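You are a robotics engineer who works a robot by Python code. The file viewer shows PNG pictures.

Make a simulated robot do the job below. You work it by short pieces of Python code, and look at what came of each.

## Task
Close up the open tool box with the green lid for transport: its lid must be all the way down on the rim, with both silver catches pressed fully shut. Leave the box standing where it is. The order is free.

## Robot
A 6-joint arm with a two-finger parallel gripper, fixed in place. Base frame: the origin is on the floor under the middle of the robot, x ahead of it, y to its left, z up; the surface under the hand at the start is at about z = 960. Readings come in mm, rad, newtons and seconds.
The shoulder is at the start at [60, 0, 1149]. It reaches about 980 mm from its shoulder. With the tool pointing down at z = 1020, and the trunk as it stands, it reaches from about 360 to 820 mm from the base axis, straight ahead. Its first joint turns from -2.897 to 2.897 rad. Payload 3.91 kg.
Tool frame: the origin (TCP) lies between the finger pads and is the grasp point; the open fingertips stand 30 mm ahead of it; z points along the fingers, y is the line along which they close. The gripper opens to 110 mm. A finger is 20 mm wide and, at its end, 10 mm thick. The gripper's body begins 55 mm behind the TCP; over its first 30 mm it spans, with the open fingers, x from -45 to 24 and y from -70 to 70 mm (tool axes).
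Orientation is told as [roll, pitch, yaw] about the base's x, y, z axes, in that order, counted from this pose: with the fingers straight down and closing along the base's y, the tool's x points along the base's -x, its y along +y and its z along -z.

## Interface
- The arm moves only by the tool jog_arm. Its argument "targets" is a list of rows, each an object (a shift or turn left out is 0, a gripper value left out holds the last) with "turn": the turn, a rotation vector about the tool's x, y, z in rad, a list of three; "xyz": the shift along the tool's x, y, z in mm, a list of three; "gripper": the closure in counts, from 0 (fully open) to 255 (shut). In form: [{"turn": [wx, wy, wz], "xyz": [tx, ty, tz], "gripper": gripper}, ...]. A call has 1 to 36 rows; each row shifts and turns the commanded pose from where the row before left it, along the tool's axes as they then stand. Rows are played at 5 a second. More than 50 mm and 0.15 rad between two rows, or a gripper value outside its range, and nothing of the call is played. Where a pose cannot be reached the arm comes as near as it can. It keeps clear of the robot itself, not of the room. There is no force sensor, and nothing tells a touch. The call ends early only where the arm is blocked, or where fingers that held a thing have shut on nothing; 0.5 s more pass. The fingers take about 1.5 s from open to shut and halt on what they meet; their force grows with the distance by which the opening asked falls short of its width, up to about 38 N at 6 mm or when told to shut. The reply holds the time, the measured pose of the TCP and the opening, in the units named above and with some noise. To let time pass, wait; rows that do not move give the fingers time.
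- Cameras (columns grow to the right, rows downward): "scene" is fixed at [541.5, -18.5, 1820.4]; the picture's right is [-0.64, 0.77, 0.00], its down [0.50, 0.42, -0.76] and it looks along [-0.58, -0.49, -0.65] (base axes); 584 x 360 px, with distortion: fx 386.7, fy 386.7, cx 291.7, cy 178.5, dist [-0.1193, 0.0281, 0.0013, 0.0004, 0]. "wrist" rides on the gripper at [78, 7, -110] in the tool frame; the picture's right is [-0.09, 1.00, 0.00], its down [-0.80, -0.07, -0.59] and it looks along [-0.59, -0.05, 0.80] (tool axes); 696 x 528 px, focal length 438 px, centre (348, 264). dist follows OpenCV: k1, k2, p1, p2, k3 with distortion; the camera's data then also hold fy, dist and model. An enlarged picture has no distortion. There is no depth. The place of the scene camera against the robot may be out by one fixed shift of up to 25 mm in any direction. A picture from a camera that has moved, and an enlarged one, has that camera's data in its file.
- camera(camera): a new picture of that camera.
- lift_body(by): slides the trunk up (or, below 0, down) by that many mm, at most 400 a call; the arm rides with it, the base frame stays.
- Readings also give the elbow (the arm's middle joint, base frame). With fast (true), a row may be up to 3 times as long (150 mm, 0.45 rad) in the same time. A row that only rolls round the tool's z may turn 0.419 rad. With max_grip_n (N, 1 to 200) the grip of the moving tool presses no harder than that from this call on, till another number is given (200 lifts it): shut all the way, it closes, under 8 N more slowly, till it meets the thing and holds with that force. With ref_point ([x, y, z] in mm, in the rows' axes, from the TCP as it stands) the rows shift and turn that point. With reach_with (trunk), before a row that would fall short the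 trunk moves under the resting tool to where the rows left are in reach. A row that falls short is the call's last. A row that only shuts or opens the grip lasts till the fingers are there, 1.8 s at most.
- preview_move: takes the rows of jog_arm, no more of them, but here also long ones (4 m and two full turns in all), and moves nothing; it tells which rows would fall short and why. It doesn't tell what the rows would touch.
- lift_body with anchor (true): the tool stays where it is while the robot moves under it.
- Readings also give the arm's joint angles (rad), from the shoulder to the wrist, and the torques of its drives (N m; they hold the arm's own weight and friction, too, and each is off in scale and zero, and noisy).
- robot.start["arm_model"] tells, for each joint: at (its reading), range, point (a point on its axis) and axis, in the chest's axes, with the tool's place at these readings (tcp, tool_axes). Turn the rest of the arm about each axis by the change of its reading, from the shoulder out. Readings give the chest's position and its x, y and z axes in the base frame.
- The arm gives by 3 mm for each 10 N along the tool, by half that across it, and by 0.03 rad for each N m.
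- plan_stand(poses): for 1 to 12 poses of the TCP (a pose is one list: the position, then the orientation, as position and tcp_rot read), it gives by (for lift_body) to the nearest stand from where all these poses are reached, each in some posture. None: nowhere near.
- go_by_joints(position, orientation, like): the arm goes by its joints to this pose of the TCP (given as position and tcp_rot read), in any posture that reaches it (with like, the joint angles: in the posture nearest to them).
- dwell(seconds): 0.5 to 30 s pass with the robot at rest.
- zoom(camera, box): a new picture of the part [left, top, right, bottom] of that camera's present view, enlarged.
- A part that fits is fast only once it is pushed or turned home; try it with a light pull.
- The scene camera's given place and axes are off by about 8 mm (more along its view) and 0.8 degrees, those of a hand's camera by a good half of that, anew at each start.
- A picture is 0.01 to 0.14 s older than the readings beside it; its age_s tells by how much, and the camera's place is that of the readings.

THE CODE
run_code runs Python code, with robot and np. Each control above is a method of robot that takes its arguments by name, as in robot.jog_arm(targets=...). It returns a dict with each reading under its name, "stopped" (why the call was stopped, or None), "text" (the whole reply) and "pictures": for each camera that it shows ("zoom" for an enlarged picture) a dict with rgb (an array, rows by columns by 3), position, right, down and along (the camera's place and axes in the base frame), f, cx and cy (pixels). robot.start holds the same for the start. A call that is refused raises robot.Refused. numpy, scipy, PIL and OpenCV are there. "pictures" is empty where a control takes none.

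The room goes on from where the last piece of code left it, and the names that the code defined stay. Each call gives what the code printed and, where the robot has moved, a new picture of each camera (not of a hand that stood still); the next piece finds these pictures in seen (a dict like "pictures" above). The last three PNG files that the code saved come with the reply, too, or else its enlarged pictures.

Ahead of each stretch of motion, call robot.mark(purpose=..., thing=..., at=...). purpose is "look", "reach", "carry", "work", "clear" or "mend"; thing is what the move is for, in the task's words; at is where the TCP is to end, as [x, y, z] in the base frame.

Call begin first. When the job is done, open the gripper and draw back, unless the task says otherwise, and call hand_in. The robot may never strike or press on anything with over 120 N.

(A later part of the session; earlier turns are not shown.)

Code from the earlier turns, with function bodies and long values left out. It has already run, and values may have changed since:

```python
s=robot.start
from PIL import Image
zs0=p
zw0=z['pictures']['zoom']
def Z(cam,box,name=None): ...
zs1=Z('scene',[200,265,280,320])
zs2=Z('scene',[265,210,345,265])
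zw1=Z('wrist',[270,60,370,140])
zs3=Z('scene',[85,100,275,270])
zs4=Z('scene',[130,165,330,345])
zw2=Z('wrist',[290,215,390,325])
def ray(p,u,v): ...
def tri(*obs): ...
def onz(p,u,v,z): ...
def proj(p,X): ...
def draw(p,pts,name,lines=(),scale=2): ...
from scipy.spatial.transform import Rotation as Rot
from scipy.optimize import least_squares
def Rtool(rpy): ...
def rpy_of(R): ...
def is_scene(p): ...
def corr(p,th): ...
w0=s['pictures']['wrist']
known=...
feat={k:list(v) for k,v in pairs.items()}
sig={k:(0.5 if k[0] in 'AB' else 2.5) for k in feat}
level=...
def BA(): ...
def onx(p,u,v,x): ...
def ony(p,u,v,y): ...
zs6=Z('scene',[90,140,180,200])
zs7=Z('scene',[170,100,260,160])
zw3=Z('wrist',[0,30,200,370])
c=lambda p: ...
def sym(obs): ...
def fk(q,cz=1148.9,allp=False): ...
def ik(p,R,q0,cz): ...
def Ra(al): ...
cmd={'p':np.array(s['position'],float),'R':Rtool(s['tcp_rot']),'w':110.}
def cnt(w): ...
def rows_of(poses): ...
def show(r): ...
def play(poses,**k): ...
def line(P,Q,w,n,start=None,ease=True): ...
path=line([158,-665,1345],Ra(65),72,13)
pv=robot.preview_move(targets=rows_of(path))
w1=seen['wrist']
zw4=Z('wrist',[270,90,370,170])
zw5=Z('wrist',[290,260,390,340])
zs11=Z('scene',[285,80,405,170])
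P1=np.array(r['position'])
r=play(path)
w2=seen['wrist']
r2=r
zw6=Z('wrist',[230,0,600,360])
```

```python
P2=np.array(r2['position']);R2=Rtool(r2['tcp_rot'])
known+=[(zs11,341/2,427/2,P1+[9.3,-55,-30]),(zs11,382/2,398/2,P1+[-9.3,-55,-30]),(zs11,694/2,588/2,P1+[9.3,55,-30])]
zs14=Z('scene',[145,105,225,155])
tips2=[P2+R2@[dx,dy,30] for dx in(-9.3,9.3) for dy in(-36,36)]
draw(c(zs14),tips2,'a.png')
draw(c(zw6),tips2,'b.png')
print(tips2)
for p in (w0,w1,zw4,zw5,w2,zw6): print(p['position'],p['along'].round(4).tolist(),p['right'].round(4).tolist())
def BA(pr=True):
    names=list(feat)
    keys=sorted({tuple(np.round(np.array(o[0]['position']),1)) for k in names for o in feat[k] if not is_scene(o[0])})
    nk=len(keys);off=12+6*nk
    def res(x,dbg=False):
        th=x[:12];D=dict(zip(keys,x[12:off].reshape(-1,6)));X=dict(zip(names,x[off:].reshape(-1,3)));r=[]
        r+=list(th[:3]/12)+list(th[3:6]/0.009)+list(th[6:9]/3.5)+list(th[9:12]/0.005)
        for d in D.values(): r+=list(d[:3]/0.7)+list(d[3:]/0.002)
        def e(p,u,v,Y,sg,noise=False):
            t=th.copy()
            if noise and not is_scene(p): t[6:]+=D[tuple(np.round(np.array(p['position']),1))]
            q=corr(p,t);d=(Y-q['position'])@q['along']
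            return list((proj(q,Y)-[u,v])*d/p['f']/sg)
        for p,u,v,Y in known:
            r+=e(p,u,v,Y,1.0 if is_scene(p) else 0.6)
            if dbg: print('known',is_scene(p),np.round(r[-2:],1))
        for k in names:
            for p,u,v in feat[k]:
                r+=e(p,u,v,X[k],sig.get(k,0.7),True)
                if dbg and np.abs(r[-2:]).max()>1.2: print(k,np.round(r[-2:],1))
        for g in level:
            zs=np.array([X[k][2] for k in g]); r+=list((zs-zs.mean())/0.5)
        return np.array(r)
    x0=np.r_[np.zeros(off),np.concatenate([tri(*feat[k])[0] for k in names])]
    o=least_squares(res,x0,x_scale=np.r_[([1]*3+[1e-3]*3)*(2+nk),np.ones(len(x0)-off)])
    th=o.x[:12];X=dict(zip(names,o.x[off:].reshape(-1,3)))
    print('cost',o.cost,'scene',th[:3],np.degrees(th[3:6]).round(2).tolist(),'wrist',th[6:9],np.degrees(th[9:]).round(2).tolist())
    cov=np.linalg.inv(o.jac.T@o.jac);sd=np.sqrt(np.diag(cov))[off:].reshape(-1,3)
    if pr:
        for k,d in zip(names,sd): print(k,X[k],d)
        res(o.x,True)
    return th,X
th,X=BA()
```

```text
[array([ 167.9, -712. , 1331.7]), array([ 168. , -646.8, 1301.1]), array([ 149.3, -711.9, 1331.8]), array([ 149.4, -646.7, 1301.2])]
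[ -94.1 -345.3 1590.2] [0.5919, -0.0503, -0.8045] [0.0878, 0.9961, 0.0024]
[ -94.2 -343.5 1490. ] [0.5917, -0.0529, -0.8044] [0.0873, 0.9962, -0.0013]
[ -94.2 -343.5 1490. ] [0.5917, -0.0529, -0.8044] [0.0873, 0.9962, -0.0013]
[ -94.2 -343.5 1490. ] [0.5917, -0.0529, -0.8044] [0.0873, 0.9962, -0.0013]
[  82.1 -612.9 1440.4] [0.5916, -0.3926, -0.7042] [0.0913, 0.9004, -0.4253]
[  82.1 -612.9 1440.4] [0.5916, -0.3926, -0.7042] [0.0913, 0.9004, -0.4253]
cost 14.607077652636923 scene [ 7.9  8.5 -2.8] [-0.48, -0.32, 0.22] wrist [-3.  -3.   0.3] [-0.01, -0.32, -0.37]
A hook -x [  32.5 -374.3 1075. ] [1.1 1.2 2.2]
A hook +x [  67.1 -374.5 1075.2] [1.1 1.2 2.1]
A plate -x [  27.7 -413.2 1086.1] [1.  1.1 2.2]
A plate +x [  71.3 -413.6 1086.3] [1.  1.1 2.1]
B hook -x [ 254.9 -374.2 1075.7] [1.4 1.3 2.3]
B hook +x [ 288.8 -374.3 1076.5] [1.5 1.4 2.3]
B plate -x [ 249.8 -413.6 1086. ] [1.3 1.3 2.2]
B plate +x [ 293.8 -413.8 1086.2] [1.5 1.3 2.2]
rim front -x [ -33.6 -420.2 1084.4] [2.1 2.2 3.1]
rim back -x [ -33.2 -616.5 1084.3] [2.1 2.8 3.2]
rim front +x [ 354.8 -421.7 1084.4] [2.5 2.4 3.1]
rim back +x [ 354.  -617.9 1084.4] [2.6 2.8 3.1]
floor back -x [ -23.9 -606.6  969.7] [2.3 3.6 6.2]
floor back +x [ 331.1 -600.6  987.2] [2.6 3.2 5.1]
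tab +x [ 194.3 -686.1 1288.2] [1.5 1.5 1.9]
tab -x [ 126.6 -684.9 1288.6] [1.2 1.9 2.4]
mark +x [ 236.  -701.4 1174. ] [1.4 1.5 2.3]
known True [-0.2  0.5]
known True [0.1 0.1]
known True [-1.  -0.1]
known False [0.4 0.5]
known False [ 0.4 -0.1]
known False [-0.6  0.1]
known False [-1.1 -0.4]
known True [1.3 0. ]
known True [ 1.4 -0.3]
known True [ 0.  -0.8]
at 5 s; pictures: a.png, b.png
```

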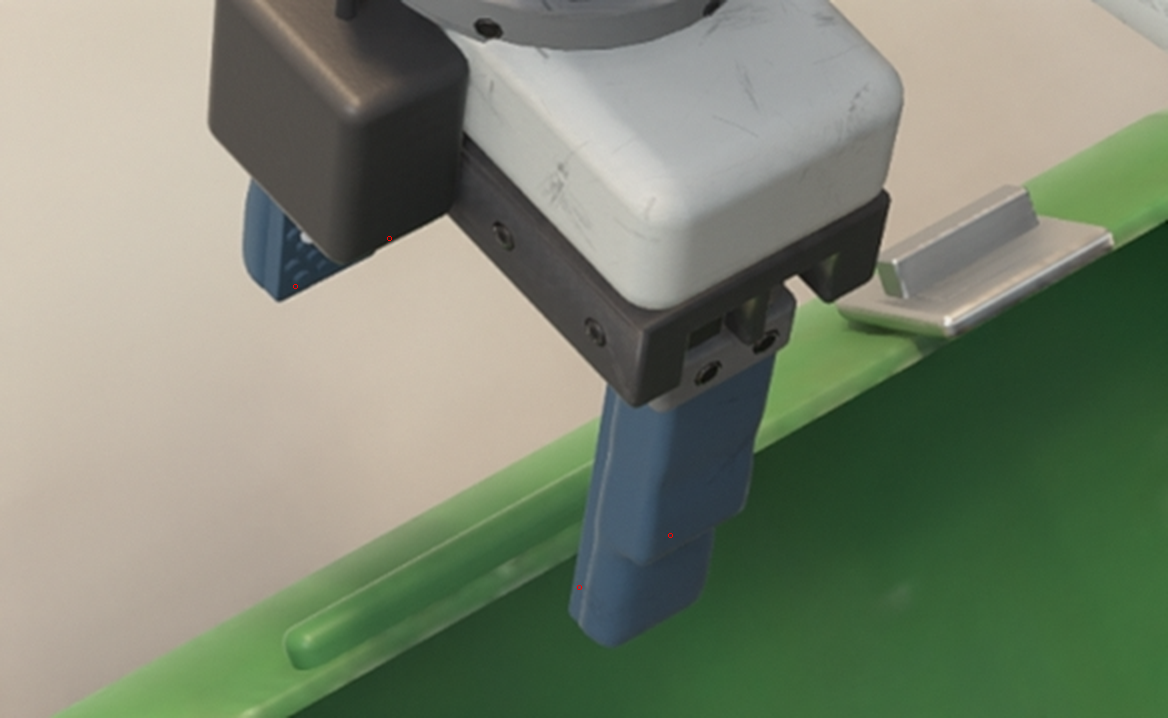

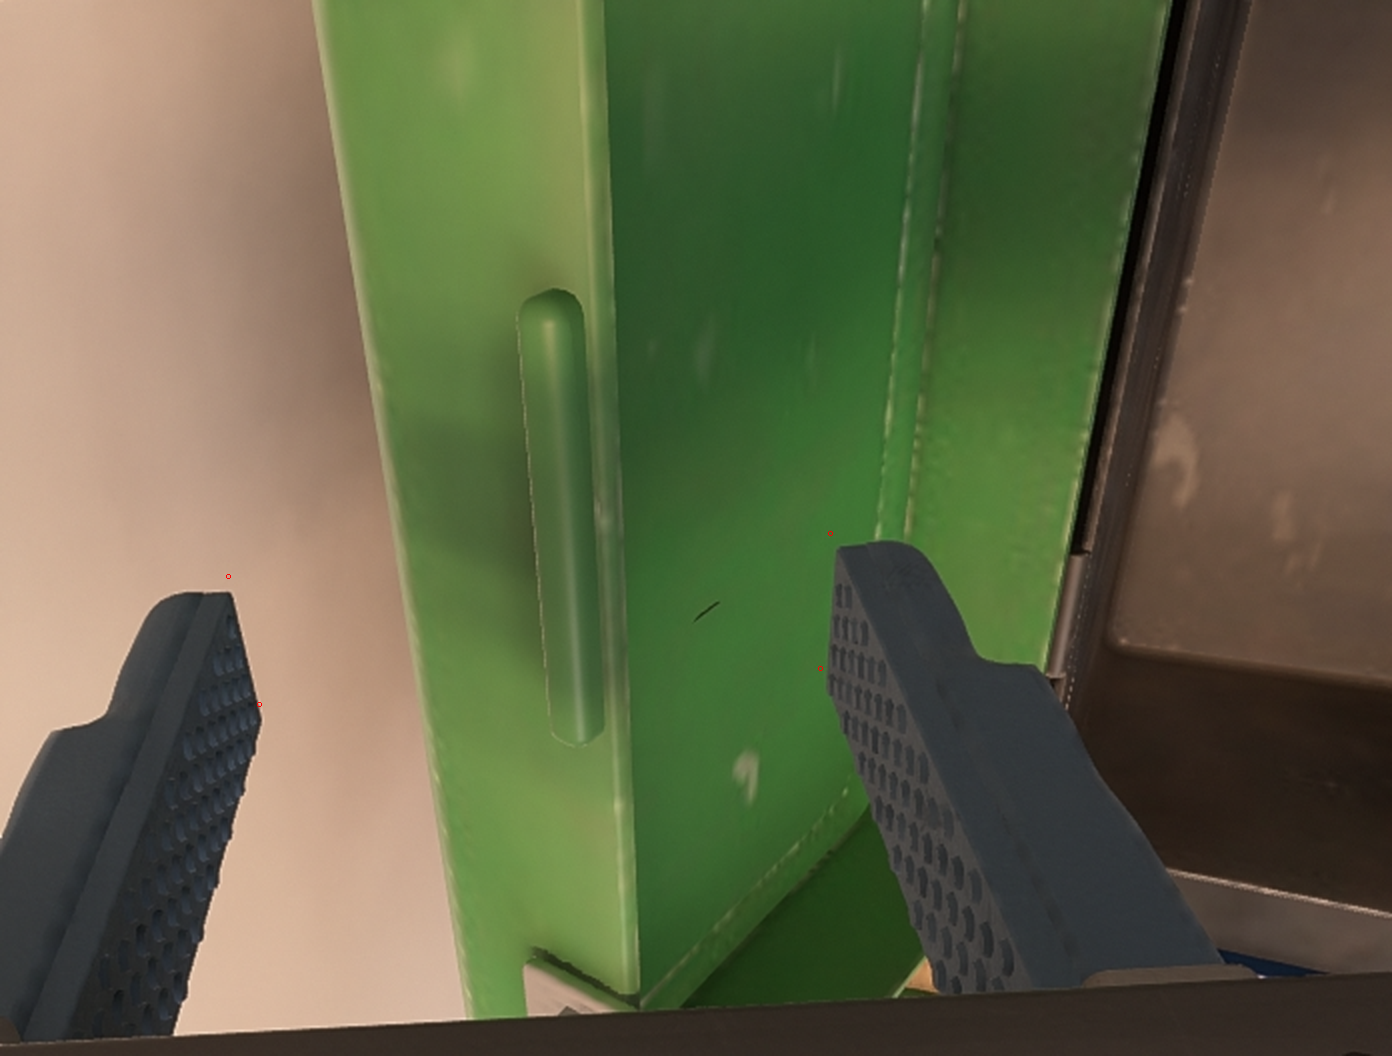

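```python
known+=[(zs14,278/2,301/2,tips2[0]),(zs14,569/2,612/2,tips2[1]),
 (zw6,262/2,720/2,tips2[0]),(zw6,827/2,692/2,tips2[1]),(zw6,231/2,592/2,tips2[2]),(zw6,837/2,547/2,tips2[3])]
feat['tab +x'].append((zs14,303/2,642/2))
feat['keeper B -x']=[(zs6,367,148),(zw6,638/2,1003/2)];sig['keeper B -x']=1.2
th,X=BA()
for uv in [(383,0),(390,180),(396,335)]: print('rim',onz(c(w2),*uv,1287))
for uv in [(285,0),(312,180),(338,345)]: print('top',onz(c(w2),*uv,1273))
print('hinge -x',tri((c(zs3),428,187),(c(zw3),183,118)),tri((c(zs3),405,203),(c(zw3),205,170)))
print('hinge +x',tri((c(zs3),295,285),(c(zw6),1080/2,553/2)),tri((c(zs3),266,305),(c(zw6),1058/2,675/2)))
for z in (960,970,980):print('cart back +x',onz(c(zs0),110,264,z),'cart back -x',onz(c(zs0),346,100,z))
print('cart front', tri((c(zs0),486,177),(c(zs4),563,120)) if 0 else '', [ (onz(c(zs0),486,177,z),onz(c(zw0),545,150,z)) for z in (960,980)])
print('lid corner -x',onx(c(zs7),424,77,-28),onx(c(zs7),357,74,-28))
```

```text
cost 31.97011694801446 scene [ 8.4  8.7 -4.1] [-0.47, -0.38, 0.27] wrist [-3.  -4.2  0.4] [-0.07, -0.42, -0.44]
A hook -x [  32.2 -375.3 1073.6] [1.  1.  1.8]
A hook +x [  66.9 -375.5 1073.8] [1.  1.  1.7]
A plate -x [  27.4 -414.2 1084.8] [0.9 1.  1.7]
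A plate +x [  71.1 -414.6 1085. ] [0.9 1.  1.7]
B hook -x [ 255.2 -375.3 1074.3] [1.1 1.  1.8]
B hook +x [ 289.2 -375.3 1075.1] [1.1 1.1 1.8]
B plate -x [ 250.1 -414.7 1084.7] [1.  1.  1.7]
B plate +x [ 294.2 -414.9 1084.9] [1.1 1.1 1.7]
rim front -x [ -34.  -421.2 1083.2] [2.1 2.2 2.7]
rim back -x [ -33.6 -618.  1083.2] [2.1 2.7 2.7]
rim front +x [ 355.3 -422.8 1083.2] [2.2 2.3 2.7]
rim back +x [ 354.7 -619.6 1083.3] [2.2 2.7 2.7]
floor back -x [ -24.1 -608.2  968.4] [2.2 3.5 5.7]
floor back +x [ 331.8 -602.4  985.9] [2.2 3.1 4.6]
tab +x [ 193.6 -686.8 1288.6] [0.9 1.2 1.3]
tab -x [ 126.3 -686.1 1288.2] [1.1 1.6 1.9]
mark +x [ 236.1 -703.  1173.4] [0.9 1.4 1.5]
keeper B -x [ 250.6 -677.6 1287.8] [1.2 1.4 1.5]
known True [-0.2  0.7]
known True [0.1 0.3]
known True [-1.1 -0.1]
known False [0.8 2.1]
known False [0.8 1.5]
known False [0.  1.9]
known False [-0.4  1.4]
known True [1.6 0.1]
known True [ 1.6 -0.2]
known True [ 0.1 -0.9]
known True [-0.1  0.4]
known True [-0.8 -1. ]
known False [-0.4 -1.3]
known False [-0.5 -3.4]
known False [-0.3 -1.2]
known False [-0.5 -1.1]
rim [  95.2 -679.3 1287. ]
rim [ 158.6 -679.1 1287. ]
rim [ 248.  -678.9 1287. ]
top [  95.1 -725.9 1273. ]
top [ 171.2 -726.  1273. ]
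top [ 287.7 -725.1 1273. ]
hinge -x (array([  29.2, -621.4, 1089.4]), [0.3, 0.3]) (array([  69.5, -623.1, 1086.8]), [1.1, 1.1])
hinge +x (array([ 253. , -625.3, 1085.7]), [1.7, 1.7]) (array([ 293.4, -625.5, 1086. ]), [0.5, 0.5])
cart back +x [ 495.4 -784.6  960. ] cart back -x [-179.1 -779.   960. ]
cart back +x [ 496.  -775.5  970. ] cart back -x [-170.6 -770.   970. ]
cart back +x [ 496.6 -766.4  980. ] cart back -x [-162.2 -761.   980. ]
cart front  [(array([-181.1, -327.7,  960. ]), array([  92.3, -321.7,  960. ])), (array([-164.2, -320.2,  980. ]), array([  86.2, -322.6,  980. ]))]
lid corner -x [ -28.  -676.4 1287.7] [ -28.  -722.7 1271.4]
at 5 s; pictures: none, as the robot has not moved
```

```python
H=np.array([-623.,1085.]);L=207.;xl=160.
def cage(phi,al,sd,g,w):
    f,a=np.radians(phi),np.radians(al)
    e=H+L*np.array([np.cos(f),np.sin(f)]);d=-np.array([np.cos(a),np.sin(a)]);yy=np.array([-np.sin(a),np.cos(a)])
    t=e+(sd-30)*d+(w/2-g)*yy
    return (np.array([xl,t[0],t[1]]),Ra(al),w)
from scipy.interpolate import PchipInterpolator as PI
tab=np.array([[10,43,23,0,90],[30,49,29,3,82],[60,59,36,8,72],[85,63.5,47,15,72],[105,65,56,24,72]])
F=PI(tab[:,0],tab[:,1:])
hook=cage(105,*F(105));print(hook[0])
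n=20;arc=[]
for i in range(1,n+1):
    t=i/n;t=0.35*t+0.65*t*t*(3-2*t);ph=105-95*t;arc.append(cage(ph,*F(ph)))
    P,R,w=arc[-1];tip=(P+R@[0,-w/2,30])[1:]-H;f=np.radians(ph)
    print(round(ph),P,round(w),'rear tip u,n',np.round([tip@[np.cos(f),np.sin(f)],tip@[-np.sin(f),np.cos(f)]],1))
down=line(*hook,6)
pv=robot.preview_move(targets=rows_of(down+arc));print(pv['text'])
if 'every row' in pv['text']:
    robot.mark(purpose='reach',thing='green lid of the tool box',at=hook[0].tolist())
    r=play(down)
```

```text
[ 160.  -698.4 1266.5]
103 [ 160.  -691.7 1269.7] 72 rear tip u,n [193.8  72.6]
100 [ 160.  -682.  1273.7] 72 rear tip u,n [192.2  72.3]
96 [ 160.  -669.8 1277.9] 72 rear tip u,n [190.3  71.9]
92 [ 160.  -655.2 1281.8] 72 rear tip u,n [187.9  71.4]
87 [ 160.  -638.4 1284.6] 72 rear tip u,n [185.3  70.6]
82 [ 160.  -619.8 1286. ] 72 rear tip u,n [182.4  69.6]
76 [ 160.  -599.9 1285.7] 72 rear tip u,n [179.7  68.3]
70 [ 160.  -579.3 1283.2] 72 rear tip u,n [177.  67.]
64 [ 160.  -558.7 1278. ] 72 rear tip u,n [174.1  65.6]
58 [ 160.  -538.9 1270.1] 72 rear tip u,n [170.7  64.1]
51 [ 160.  -520.7 1260.1] 73 rear tip u,n [167.3  63.7]
45 [ 160.  -504.5 1248.5] 76 rear tip u,n [163.7  64.2]
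39 [ 160.  -490.3 1235.8] 78 rear tip u,n [160.   64.9]
33 [ 160.  -478.2 1222.5] 81 rear tip u,n [156.2  65.3]
28 [ 160.  -468.1 1208.9] 83 rear tip u,n [152.4  65.1]
23 [ 160.  -460.  1195.9] 85 rear tip u,n [148.9  64.8]
19 [ 160.  -453.9 1183.9] 86 rear tip u,n [145.6  64.3]
15 [ 160.  -449.5 1173.4] 88 rear tip u,n [142.8  63.8]
12 [ 160.  -446.6 1164.8] 89 rear tip u,n [140.4  63.3]
10 [ 160.  -444.7 1158.6] 90 rear tip u,n [138.7  63. ]
every row is in reach
stopped None pos [158.8, -698.7, 1267.0] rot [-0.439, 0.001, -0.002] w 72.1 | cmd [ 160.  -698.4 1266.5] [-0.436, 0.0, 0.0]
 q [1.408, 0.613, 0.0, 0.796, -0.073, 1.3, -1.401] tau [0.1, -22.75, 0.0, -8.99, -0.02, -0.53, 0.01] chest [-1.0, 0.1, 1048.4]
at 7 s; pictures: scene, wrist
```

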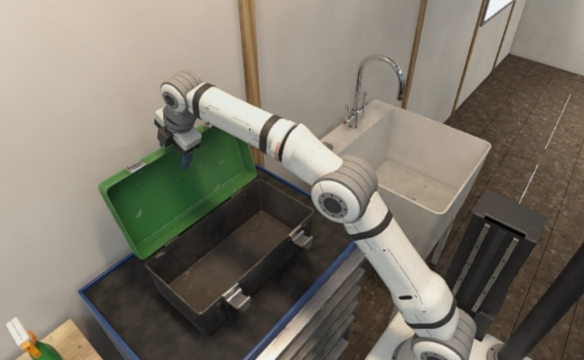

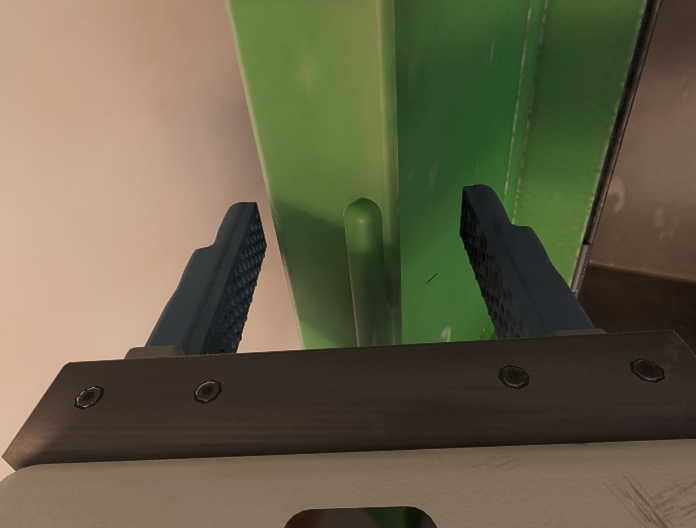

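```python
w3=seen['wrist']
def arcp(a,b,n):
    out=[]
    for i in range(1,n+1):
        t=i/n;t=0.4*t+0.6*t*t*(3-2*t);ph=a+(b-a)*t;out.append(cage(ph,*F(ph)))
    return out
a1=arcp(105,40,14)
robot.mark(purpose='work',thing='green lid of the tool box',at=arc[-1][0].tolist())
r=play(a1)
zs15=Z('scene',[110,130,330,330])
```

```text
stopped None pos [160.1, -492.1, 1238.3] rot [-0.652, -0.003, -0.003] w 78.4 | cmd [ 160.  -492.5 1238. ] [-0.655, 0.0, 0.0]
 q [1.306, -0.063, 0.0, 1.868, -0.243, 0.716, -1.171] tau [1.01, -9.17, -0.04, -10.68, -0.22, -0.81, 0.01] chest [-0.9, 0.2, 1048.4]
at 10 s; pictures: scene, wrist, 033_zoom.png
```

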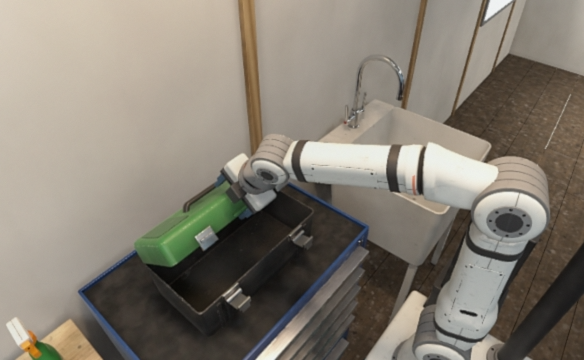

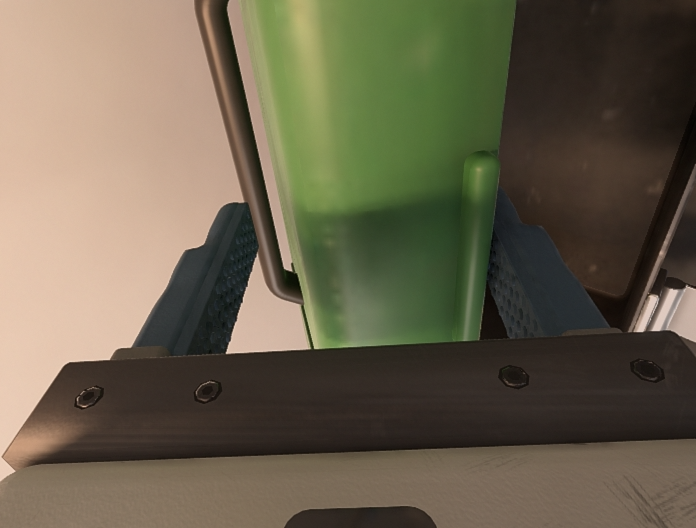

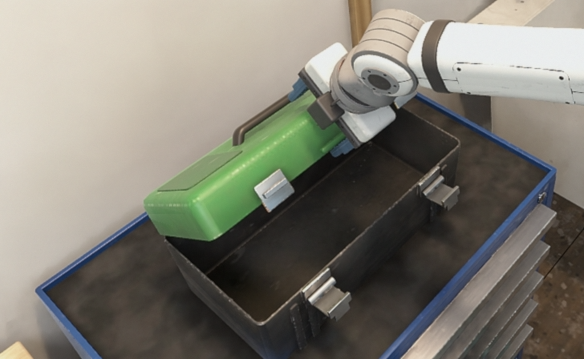

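```python
w4=seen['wrist'];r4=r
def lidc(P,ph):
    f=np.radians(ph);t=np.array(P)[1:]-H
    return np.array([P[0],t@[np.cos(f),np.sin(f)],t@[-np.sin(f),np.cos(f)]])
Hn,e=tri((c(zs15),238,132),(c(w4),277,287));print(Hn,e,lidc(Hn,40))
print('keeper B rim +x',lidc(onx(c(zs15),269,212,294),40),'-x',lidc(onx(c(zs15),295,192,250),40))
print('tab -x',lidc(onx(c(w4),482,160,126),40))
print('lid top corner',lidc(onx(c(zs15),193,205,345),40),lidc(onx(c(zs15),146,200,345),40))
zs16=Z('scene',[180,160,290,255])
```

```text
[ 231.2 -583.8 1205. ] [1.0, 1.0] [231.2 107.2  66.7]
keeper B rim +x [294.  218.5 -13.9] -x [250.  204.8 -18. ]
tab -x [126.  208.6   2.2]
lid top corner [345.  169.6  35.6] [345.  -10.6  48.6]
at 10 s; pictures: 035_zoom.png
```

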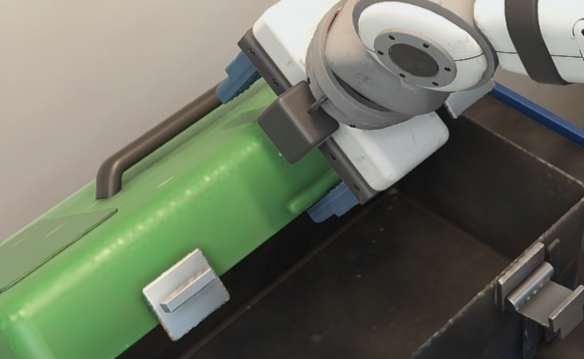

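```python
def tippose(x,y,z,al,w):
    R=Ra(al);return (np.array([x,y,z],float)-R@[0,w/2,30],R,w)
a2=[cage(ph,*F(ph)) for ph in (38,34.5,30,25.5,21,17,13.2,10)]
a2+=[tippose(xl,y,z,43,90) for y,z in [(-431,1098.5),(-426,1095),(-421,1093),(-416,1090),(-411,1087.5),(-404,1086.5),(-395,1087)]]
robot.mark(purpose='work',thing='green lid of the tool box',at=a2[-1][0].tolist())
pv=robot.preview_move(targets=rows_of(a2));print(pv['text'])
if 'every row' in pv['text']:
    r=play(a2)
    zs17=Z('scene',[130,180,330,345])
    zw7=Z('wrist',[348,100,696,364])
```

```text
every row is in reach
stopped None pos [160.0, -402.3, 1141.9] rot [-0.821, 0.0, -0.004] w 89.1 | cmd [ 160.  -403.7 1140.4] [-0.82, 0.0, 0.0]
 q [1.19, -0.246, 0.0, 2.379, -0.906, 0.354, -0.428] tau [0.53, -4.29, -0.09, -9.27, -0.23, -0.37, 0.0] chest [-1.0, 0.0, 1048.4]
at 14 s; pictures: scene, wrist, 038_zoom.png, 039_zoom.png
```

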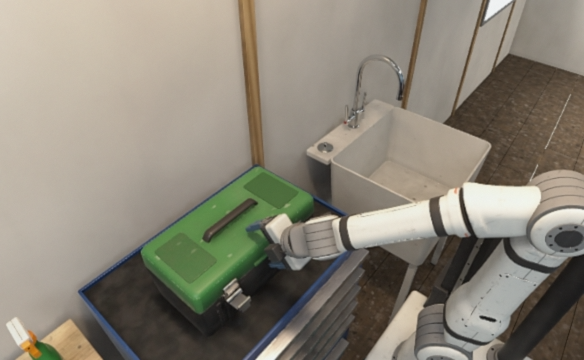

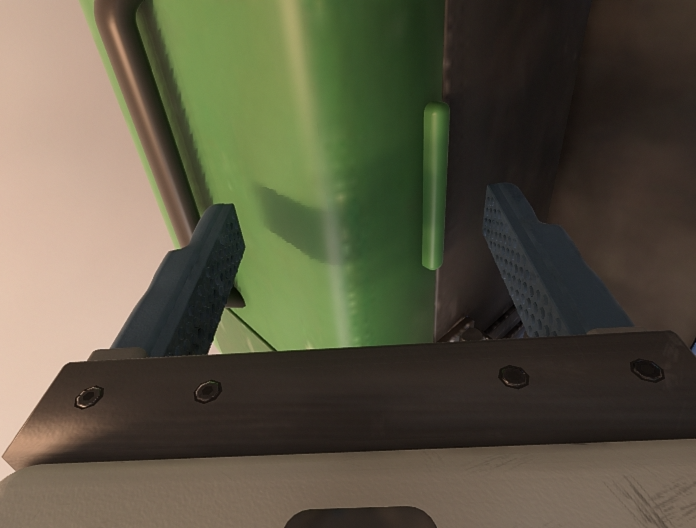

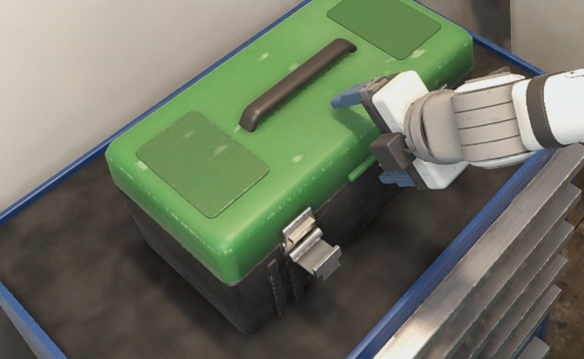

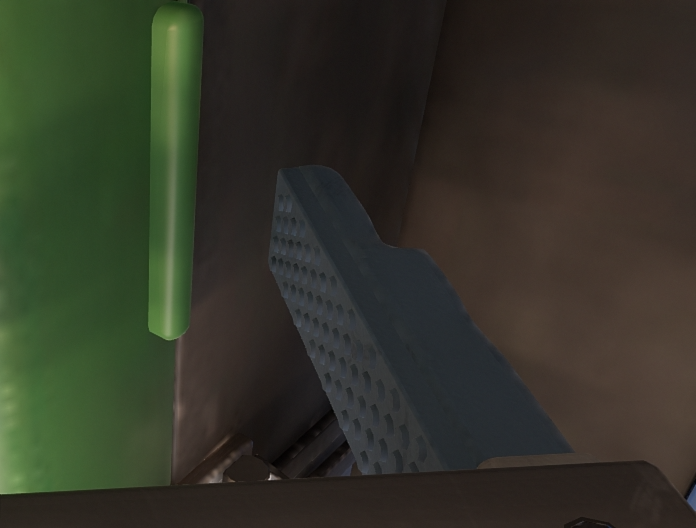

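```python
w5=seen['wrist'];r5=r
zs18=Z('scene',[200,265,280,320])
zs19=Z('scene',[135,245,235,335])
zs20=Z('scene',[235,205,325,280])
P5=np.array(r['position']);R5=Rtool(r['tcp_rot'])
tips5=[P5+R5@[dx,dy,30] for dx in(-9.3,9.3) for dy in(-44.6,44.6)]
Image.fromarray(zs18['rgb']).resize((1168,718),Image.LANCZOS).save('a.png');Image.fromarray(zs19['rgb']).resize((1168,718),Image.LANCZOS).save('b.png')
draw(c(zs20),tips5,'c.png')
xa,xb=49.3,272.2
for nm,a1_,a2_,b1,b2 in [('pivot',(211,202),(285,155),(213,237),(307,146)),('hooktop',(281,228),(467,170),(283,273),(414,165)),('hookbot',(285,249),(481,151),(291,296),(419,143)),('tabbot',(301,262),(503,168),(308,305),(429,138))]:
    print(nm,sym([(zs2,*a1_,xa,1),(zw1,*a2_,xa,-1)]),sym([(zs1,*b1,xb,1),(zw2,*b2,xb,-1)]))
print('pivot from wrist',onx(c(zw7),250,469,xb-21))
```

```text
pivot (array([  20.5, -406. , 1067.3]), np.float64(0.8)) (array([  21.4, -406.2, 1067.8]), np.float64(0.5))
hooktop (array([  16.8, -374.8, 1072.7]), np.float64(0.7)) (array([  17.7, -374.3, 1075.6]), np.float64(0.0))
hookbot (array([  17. , -372.6, 1062.2]), np.float64(0.6)) (array([  17.2, -372.7, 1063. ]), np.float64(0.4))
tabbot (array([  11.1, -369.5, 1051. ]), np.float64(0.5)) (array([  13. , -369.9, 1054.4]), np.float64(0.4))
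pivot from wrist [ 251.2 -408.6 1062.2]
at 14 s; pictures: a.png, b.png, c.png
```

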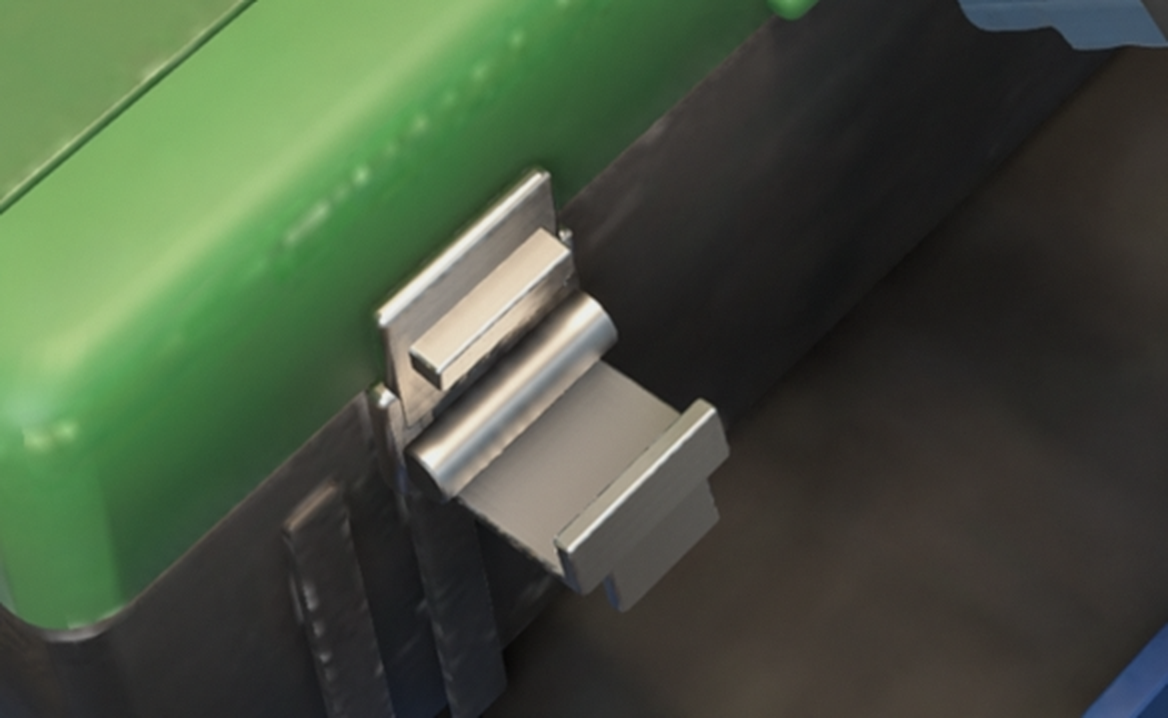

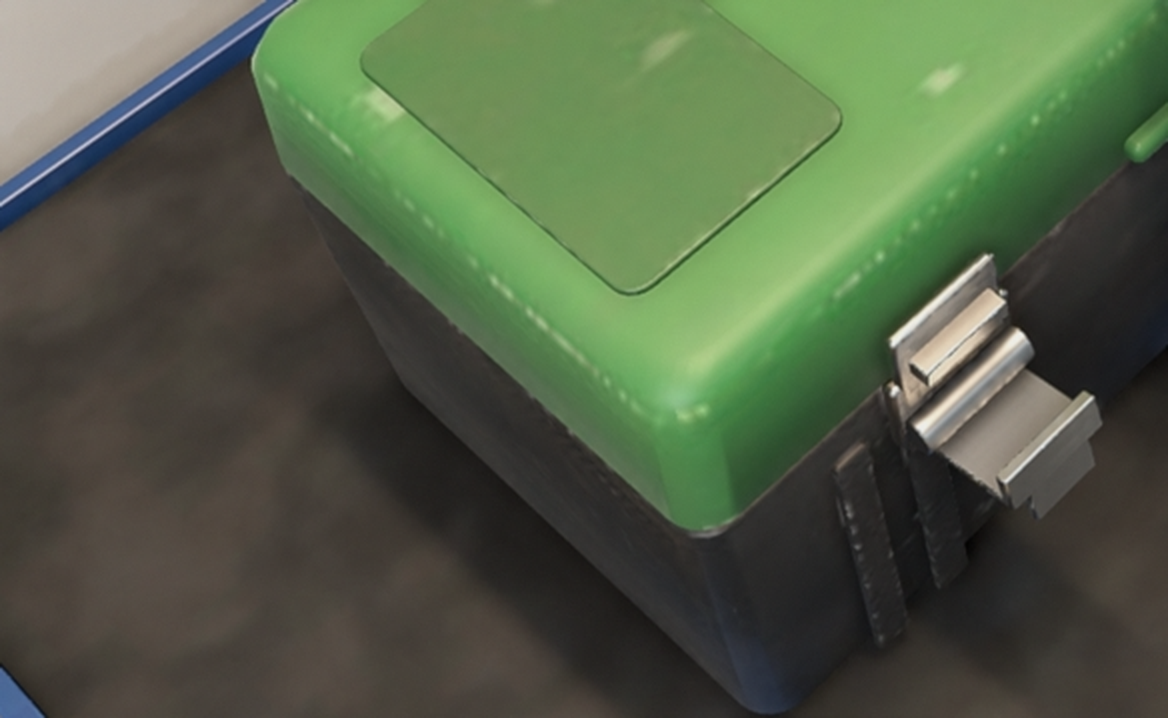

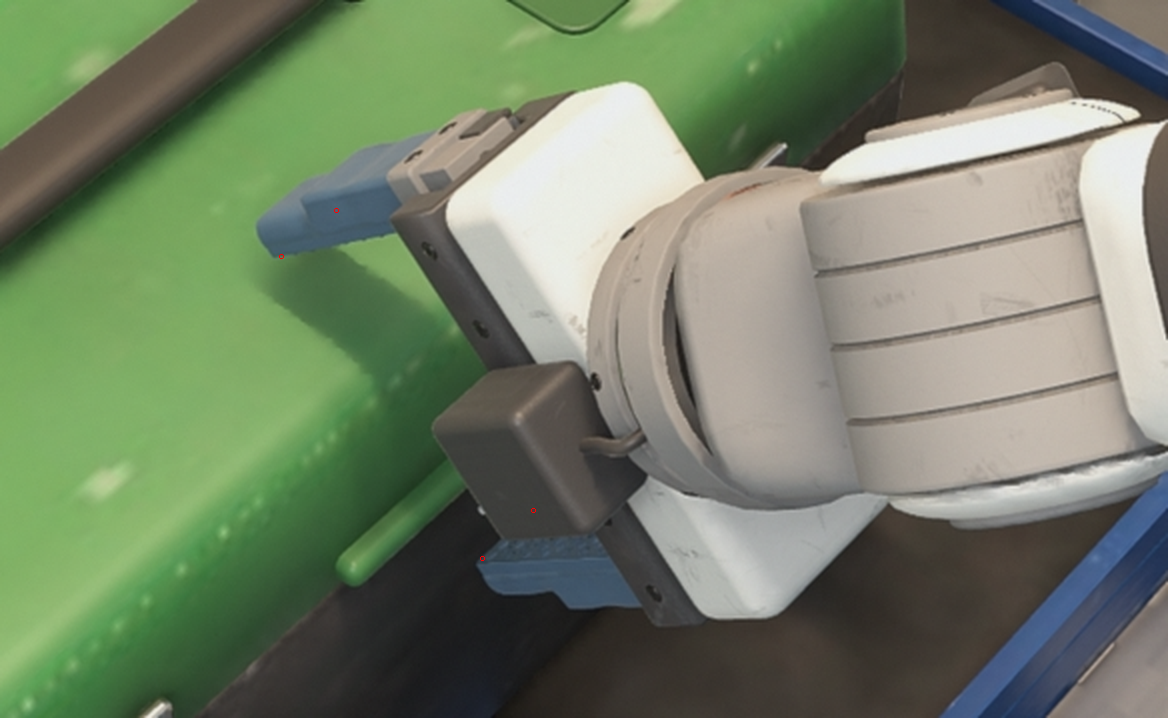

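```python
known+=[(zs20,275/2,257/2,tips5[0]),(zs20,478/2,564/2,tips5[1])]
feat['tabc +x']=[(zs20,349/2,568/2),(zw7,169,331)];sig['tabc +x']=1.0
feat['B piv -x']=[(zw7,250,469),(zw5,270,195),(zw2,307,146)]
feat['A piv -x']=[(zw4,227,132),(zw1,285,155)];level.append(['A piv -x','B piv -x'])
th,X=BA()
xa=(X['A hook -x'][0]+X['A hook +x'][0])/2;xb=(X['B hook -x'][0]+X['B hook +x'][0])/2
q=c(zs18)
def symS(a,b,xc=xb,q=q):
    def r(x): return np.r_[proj(q,[xc+x[0],x[1],x[2]])-np.array(a)/2,proj(q,[xc-x[0],x[1],x[2]])-np.array(b)/2]
    o=least_squares(r,[15,-390,1070]);return o.x,np.abs(o.fun).max().round(1)
for nm,a,b in [('bar inner',(412,350),(543,229)),('bar outer',(438,373),(571,250)),('keeper top',(384,323),(548,174)),('hook top in',(556,541),(701,399)),('hook top out',(571,553),(716,408)),('hook bot out',(585,594),(729,450)),('tab bot out',(623,611),(720,516)),('plate root',(457,495),(602,360))]:
    print(nm,*symS(a,b))
print('plate end',onx(q,557/2,570/2,xb+17))
```

```text
cost 35.37878559230175 scene [ 9.8  9.4 -2.8] [-0.41, -0.45, 0.2] wrist [-2.8 -3.6  0.4] [0.16, -0.49, -0.52]
A hook -x [  30.7 -376.  1072.7] [0.8 0.8 1.4]
A hook +x [  65.3 -376.2 1072.8] [0.7 0.8 1.3]
A plate -x [  25.9 -415.1 1083.6] [0.7 0.8 1.2]
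A plate +x [  69.7 -415.4 1083.8] [0.7 0.8 1.2]
B hook -x [ 253.7 -375.8 1072.8] [0.8 0.8 1.3]
B hook +x [ 287.7 -375.8 1073.5] [0.8 0.8 1.3]
B plate -x [ 248.6 -415.3 1083.3] [0.7 0.8 1.2]
B plate +x [ 292.6 -415.4 1083.5] [0.8 0.8 1.2]
rim front -x [ -35.5 -422.2 1081.8] [2.  2.1 2.3]
rim back -x [ -35.  -619.6 1081.8] [1.9 2.5 2.3]
rim front +x [ 353.9 -423.2 1081.8] [2.1 2.1 2.3]
rim back +x [ 353.5 -620.2 1081.8] [2.1 2.5 2.3]
floor back -x [ -25.9 -610.   966.7] [2.1 3.3 5.3]
floor back +x [ 330.5 -603.4  983.8] [2.1 2.9 4.3]
tab +x [ 193.1 -687.  1288.1] [0.9 1.1 1.2]
tab -x [ 126.  -686.3 1287.9] [1.  1.6 1.8]
mark +x [ 235.4 -703.5 1172.5] [0.8 1.1 1.3]
keeper B -x [ 250.1 -677.7 1287.3] [1.2 1.3 1.4]
tabc +x [ 192.5 -414.5 1091.6] [1.  1.2 1.5]
B piv -x [ 249.8 -407.5 1064.5] [2.3 1.  2.6]
A piv -x [  27.4 -407.5 1064.5] [1.2 1.  2.6]
known True [-0.3  0.7]
known True [0.  0.3]
known True [-1.1 -0. ]
known False [1. 2.]
known False [0.9 1.5]
known False [0.  1.9]
known False [-0.4  1.6]
known True [1.4 0.2]
known True [ 1.6 -0.1]
known True [-0.  -0.6]
known True [-0.5  0.2]
known True [-1.3 -1.1]
known False [-0.4 -1.4]
known False [-0.5 -3.3]
known False [-0.2 -1.3]
known False [-0.5 -1. ]
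known True [0.9 0.1]
known True [ 0.4 -0.8]
bar inner [  15.4 -412.1 1093. ] 0.2
bar outer [  15.6 -405.4 1093. ] 0.1
keeper top [  19.  -412.9 1104.6] 0.1
hook top in [  17.4 -377.9 1072.2] 0.2
hook top out [  17.6 -374.1 1072.8] 0.5
hook bot out [  17.6 -372.3 1061.6] 0.4
tab bot out [  11.8 -370.2 1050.2] 0.1
plate root [  17.4 -404.5 1057.6] 0.3
plate end [ 287.7 -379.7 1060.2]
at 14 s; pictures: none, as the robot has not moved
```

```python
C=np.array([-407.,1066.])
def Epos(thd,a=32.,b=-21.7):
    t=np.radians(thd);return C+a*np.array([np.cos(t),np.sin(t)])+b*np.array([-np.sin(t),np.cos(t)])
def push(x,thd,al,sg,gap=0.):
    a=np.radians(al);d=-np.array([np.cos(a),np.sin(a)]);yy=np.array([-np.sin(a),np.cos(a)])
    E=min((Epos(thd,33.7),Epos(thd,30)),key=lambda e:e@yy)
    t=E+(sg-30)*d-(10+gap)*yy
    return (np.array([x,t[0],t[1]]),Ra(al),0.)
stroke=[(9.5,43,19,5),(17,43.5,18,2),(27,45,16,0),(38,49,14,0),(49,55,12.5,0),(59,62,11.5,0),(68,68,11,0),(75,73,11,0),(80,75,11,0)]
for x in (xb,xa):
    q=np.array(r['joint angles'])
    for st in [(9.5,43,-8,7)]+stroke:
        P,R,_=push(x,*st);q,e=ik(P,R,q,968);print(P,st,q.round(2).tolist(),round(e,1))
pre=push(xb,9.5,43,-8,7)
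p0=cmd['p'].copy();path=[];n=10
for i in range(1,n+1):
    t=i/n;sx=t*t*(3-2*t);ty=min(1,t*1.6);sy=0.5*(1-(1-ty)**2)+0.5*ty*ty*(3-2*ty)
    path.append((np.array([p0[0]+(xb-p0[0])*sx,p0[1]+(pre[0][1]-p0[1])*sy,p0[2]+4*sy]),Ra(43),90 if i<3 else max(0,90-15*(i-2))))
for a in path:print(a[0],a[2])
print(robot.preview_move(targets=rows_of(path))['text'])
```

```text
[ 270.7 -330.8 1063.6] (9.5, 43, -8, 7) [0.71, -0.24, 0.0, 2.36, -1.04, 0.7, 0.01] 0.0
[ 270.7 -351.9 1046.7] (9.5, 43, 19, 5) [0.76, -0.18, 0.0, 2.36, -1.1, 0.63, 0.06] 0.0
[ 270.7 -351.5 1054.7] (17, 43.5, 18, 2) [0.77, -0.19, -0.0, 2.34, -1.05, 0.64, 0.0] 0.0
[ 270.7 -350.2 1064.8] (27, 45, 16, 0) [0.77, -0.2, -0.0, 2.31, -0.96, 0.66, -0.1] 0.0
[ 270.7 -349.  1075.2] (38, 49, 14, 0) [0.79, -0.21, -0.0, 2.26, -0.79, 0.7, -0.27] 0.0
[ 270.7 -350.3 1085.8] (49, 55, 12.5, 0) [0.84, -0.19, -0.0, 2.18, -0.59, 0.77, -0.49] 0.0
[ 270.7 -353.5 1095.4] (59, 62, 11.5, 0) [0.88, -0.16, -0.0, 2.09, -0.4, 0.87, -0.68] 0.0
[ 270.7 -357.9 1103. ] (68, 68, 11, 0) [0.93, -0.13, -0.0, 2.01, -0.28, 0.97, -0.8] 0.0
[ 270.7 -363.2 1104.6] (75, 73, 11, 0) [0.96, -0.09, -0.0, 1.95, -0.19, 1.04, -0.89] 0.0
[ 270.7 -365.8 1107.5] (80, 75, 11, 0) [0.98, -0.07, -0.0, 1.91, -0.16, 1.08, -0.92] 0.0
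[  48.  -330.8 1063.6] (9.5, 43, -8, 7) [1.64, -0.52, -0.0, 2.55, 0.17, 0.3, -1.78] 0.0
[  48.  -351.9 1046.7] (9.5, 43, 19, 5) [1.63, -0.43, 0.0, 2.55, 0.21, 0.21, -1.82] 0.0
[  48.  -351.5 1054.7] (17, 43.5, 18, 2) [1.63, -0.44, 0.0, 2.53, 0.18, 0.25, -1.78] 0.0
[  48.  -350.2 1064.8] (27, 45, 16, 0) [1.63, -0.45, 0.0, 2.5, 0.13, 0.32, -1.74] 0.0
[  48.  -349.  1075.2] (38, 49, 14, 0) [1.63, -0.45, 0.0, 2.43, 0.09, 0.44, -1.69] 0.0
[  48.  -350.3 1085.8] (49, 55, 12.5, 0) [1.62, -0.41, 0.0, 2.35, 0.05, 0.6, -1.66] 0.0
[  48.  -353.5 1095.4] (59, 62, 11.5, 0) [1.62, -0.36, 0.0, 2.25, 0.03, 0.77, -1.63] 0.0
[  48.  -357.9 1103. ] (68, 68, 11, 0) [1.61, -0.31, 0.0, 2.16, 0.02, 0.9, -1.62] 0.0
[  48.  -363.2 1104.6] (75, 73, 11, 0) [1.61, -0.25, 0.0, 2.1, 0.01, 1.0, -1.62] 0.0
[  48.  -365.8 1107.5] (80, 75, 11, 0) [1.61, -0.23, 0.0, 2.07, 0.01, 1.04, -1.61] 0.0
[ 163.1 -390.5 1141.1] 90
[ 171.5 -375.3 1141.9] 90
[ 183.9 -360.  1142.8] 75
[ 199.  -346.3 1143.5] 60
[ 215.3 -336.  1144.1] 45
[ 231.7 -331.  1144.4] 30
[ 246.8 -330.8 1144.4] 15
[ 259.2 -330.8 1144.4] 0
[ 267.6 -330.8 1144.4] 0
[ 270.7 -330.8 1144.4] 0
every row is in reach
at 14 s; pictures: scene, wrist
```

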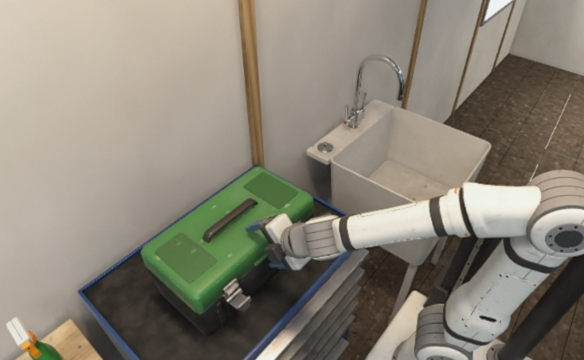

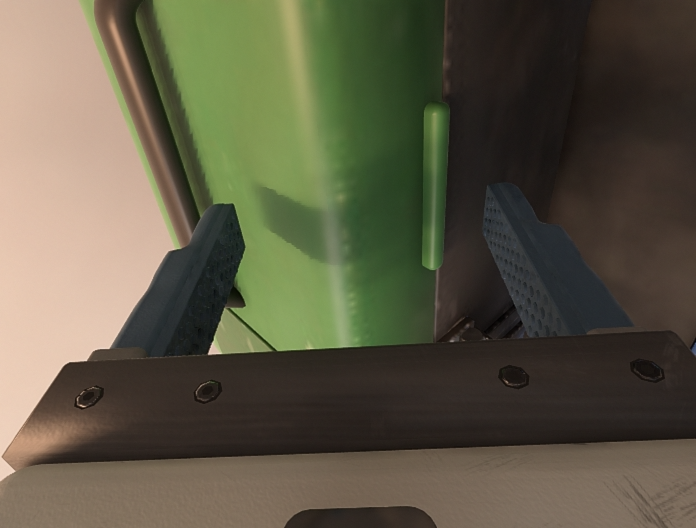

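```python
path=[]
for i in range(1,n+1):
    t=i/n;sx=t*t*(3-2*t);ty=min(1,t*1.6);sy=0.5*(1-(1-ty)**2)+0.5*ty*ty*(3-2*ty)
    path.append((np.array([p0[0]+(xb-p0[0])*sx,p0[1]+(pre[0][1]-p0[1])*sy,p0[2]+20*sy]),Ra(43),90 if i<3 else max(0,90-15*(i-2))))
robot.mark(purpose='reach',thing='first silver catch',at=pre[0].tolist())
r=play(path)
w6=r['pictures'].get('wrist')
zw8=Z('wrist',[270,60,600,330])
if not r['stopped'] and r['gripper_width']<4:
    dz=pre[0][2]-cmd['p'][2]
    r=robot.lift_body(by=float(dz));cmd['p']=cmd['p']+[0,0,dz];show(r)
zs21=Z('scene',[195,260,305,345])
zw9=Z('wrist',[200,100,480,330])
```

```text
stopped None pos [269.6, -330.6, 1161.1] rot [-0.821, -0.002, -0.004] w 0.0 | cmd [ 270.7 -330.8 1160.4] [-0.82, 0.0, 0.0]
 q [0.709, -0.257, 0.0, 2.328, -0.984, 0.731, -0.052] tau [0.14, -3.87, -0.03, -8.88, -0.45, -0.01, -0.09] chest [-1.0, 0.2, 1048.4]
stopped None pos [270.7, -329.8, 1064.7] rot [-0.821, -0.002, -0.002] w 0.0 | cmd [ 270.7 -330.8 1063.6] [-0.82, 0.0, 0.0]
 q [0.709, -0.258, 0.0, 2.328, -0.983, 0.731, -0.056] tau [0.21, -3.67, -0.08, -8.59, -0.65, -0.08, 0.0] chest [-0.8, 0.4, 951.5]
at 18 s; pictures: scene, wrist, 047_zoom.png, 049_zoom.png, 050_zoom.png
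```

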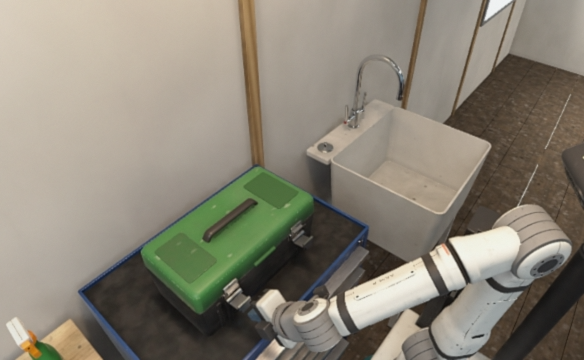

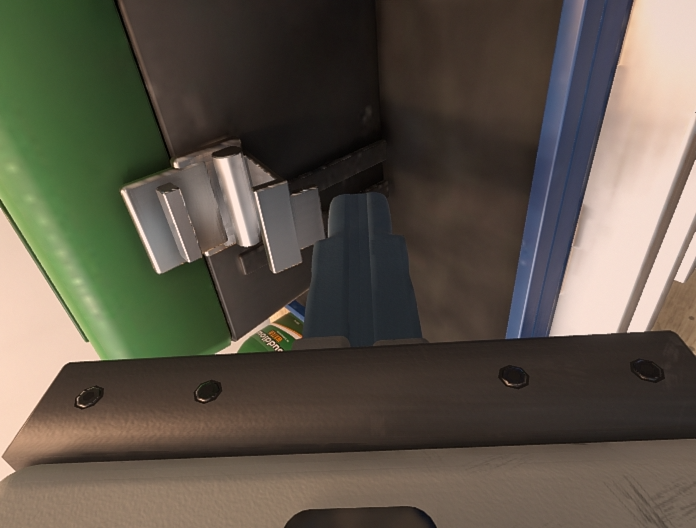

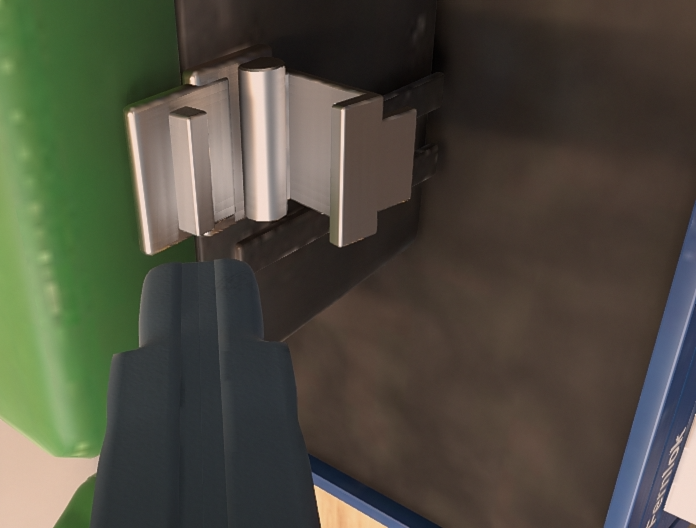

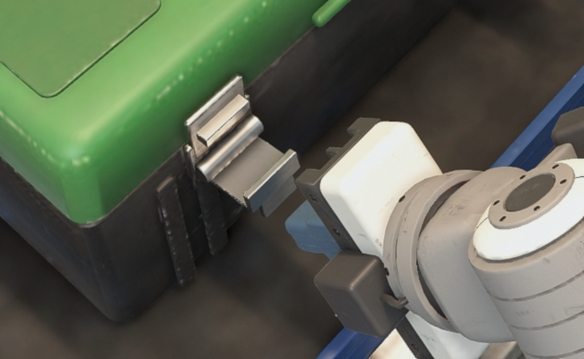

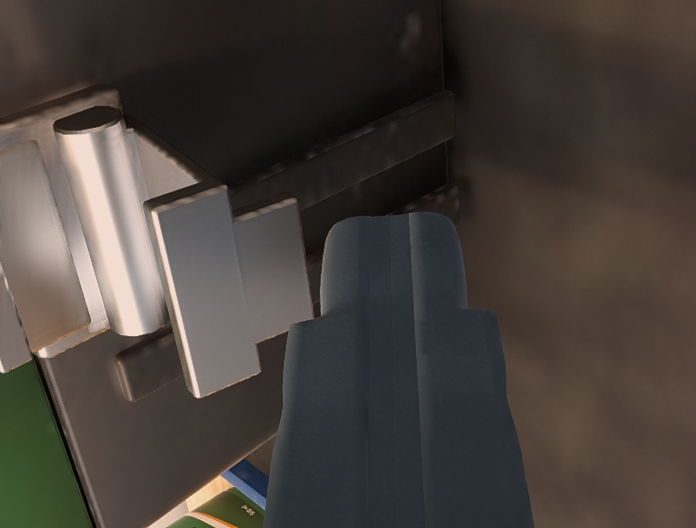

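```python
w7=seen['wrist']
for nm,a,b in [('piv',(262,63),(88,120)),('tab',(416,111),(298,200)),('hook top out -x',(343,107),(158,209)),('hook top out +x',(341,247),(197,397)),('hook bot out',(383,96),(227,185))]:
    print(nm,*tri((c(zw8),*a),(c(zw9),*b)))
print('bar',*tri((c(zw8),188,117),(c(w7),166,192)))
P7=np.array(r['position']);R7=Rtool(r['tcp_rot'])
for uv in [(345,219),(330,232),(322,275),(321,316),(290,324),(282,405),(386,215),(440,213),(457,230),(467,306),(495,311)]:
    print(uv,R7.T@(onx(c(zw9),*uv,P7[0]-9)-P7))
zs22=Z('scene',[265,205,345,260])
zw10=Z('wrist',[100,60,260,200])
```

```text
piv [ 253.8 -413.8 1059. ] [0.1, 0.1]
tab [ 264.2 -375.3 1043.4] [0.0, 0.0]
hook top out -x [ 257.6 -380.  1066.9] [0.2, 0.2]
hook top out +x [ 293.2 -378.4 1068.5] [0.2, 0.2]
hook bot out [ 257.3 -376.9 1055.6] [0.1, 0.1]
bar [ 259.7 -412.5 1088. ] [0.0, 0.0]
(345, 219) [ 9.  -6.9 34.8]
(330, 232) [ 9.  -9.1 30.9]
(322, 275) [ 9.  -9.7 18.1]
(321, 316) [ 9.  -9.3  7.3]
(290, 324) [  9.  -13.4   5.8]
(282, 405) [  9.  -13.1 -11.8]
(386, 215) [ 9.  -0.5 35.1]
(440, 213) [ 9.   7.9 34.4]
(457, 230) [ 9.  10.2 28.5]
(467, 306) [ 9.  10.2  7.2]
(495, 311) [ 9.  13.7  5.5]
at 18 s; pictures: 052_zoom.png, 053_zoom.png
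```

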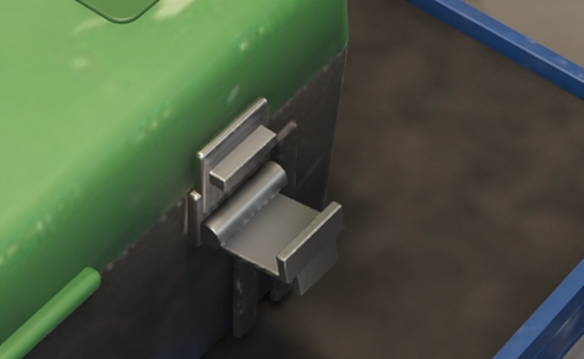

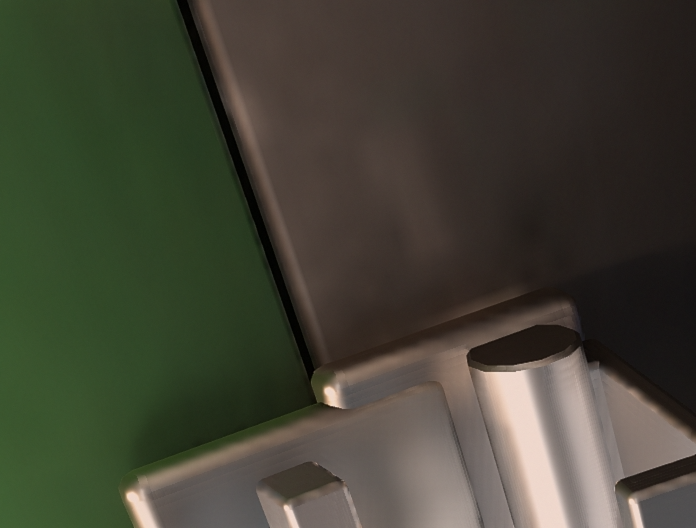

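```python
feat['B piv -x']+=[(zw8,262,63),(zw9,88,120)]
feat['B tab -x']=[(zw8,416,111),(zw9,298,200),(zs18,720/2,516/2)]
feat['B hto -x']=[(zw8,343,107),(zw9,158,209),(zs18,716/2,408/2)]
feat['B hto +x']=[(zw8,341,247),(zw9,197,397),(zs18,571/2,553/2)]
feat['B hbo -x']=[(zw8,383,96),(zw9,227,185),(zs18,729/2,450/2)]
th,X=BA(False)
for k in X:
    if k[0] in 'AB':print(k,X[k])
for k,uv in [('B piv -x',(88,120)),('B tab -x',(298,200))]: print(k,onx(c(zw9),*uv,X[k][0]))
print(zw8['position'],zw9['position'])
```

```text
cost 41.22809190887663 scene [ 9.   8.7 -4.3] [-0.48, -0.4, 0.21] wrist [-3.  -3.6 -0.1] [0.16, -0.45, -0.48]
A hook -x [  30.9 -375.8 1072. ]
A hook +x [  65.6 -376.  1072.1]
A plate -x [  26.1 -414.9 1083. ]
A plate +x [  70.  -415.3 1083.2]
B hook -x [ 254.3 -375.7 1072.3]
B hook +x [ 288.3 -375.7 1073. ]
B plate -x [ 249.2 -415.2 1082.8]
B plate +x [ 293.3 -415.4 1082.9]
B piv -x [ 250.5 -407.5 1063.8]
A piv -x [  27.6 -407.3 1063.8]
B tab -x [ 259.9 -369.7 1049.8]
B hto -x [ 253.8 -374.4 1071.9]
B hto +x [ 288.9 -373.9 1072.5]
B hbo -x [ 253.8 -372.2 1060.6]
B piv -x [ 250.5 -405.6 1062.9]
B tab -x [ 259.9 -368.3 1048.5]
[ 192.1 -245.5 1231.3] [ 192.4 -245.5 1133.5]
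at 18 s; pictures: none, as the robot has not moved
```

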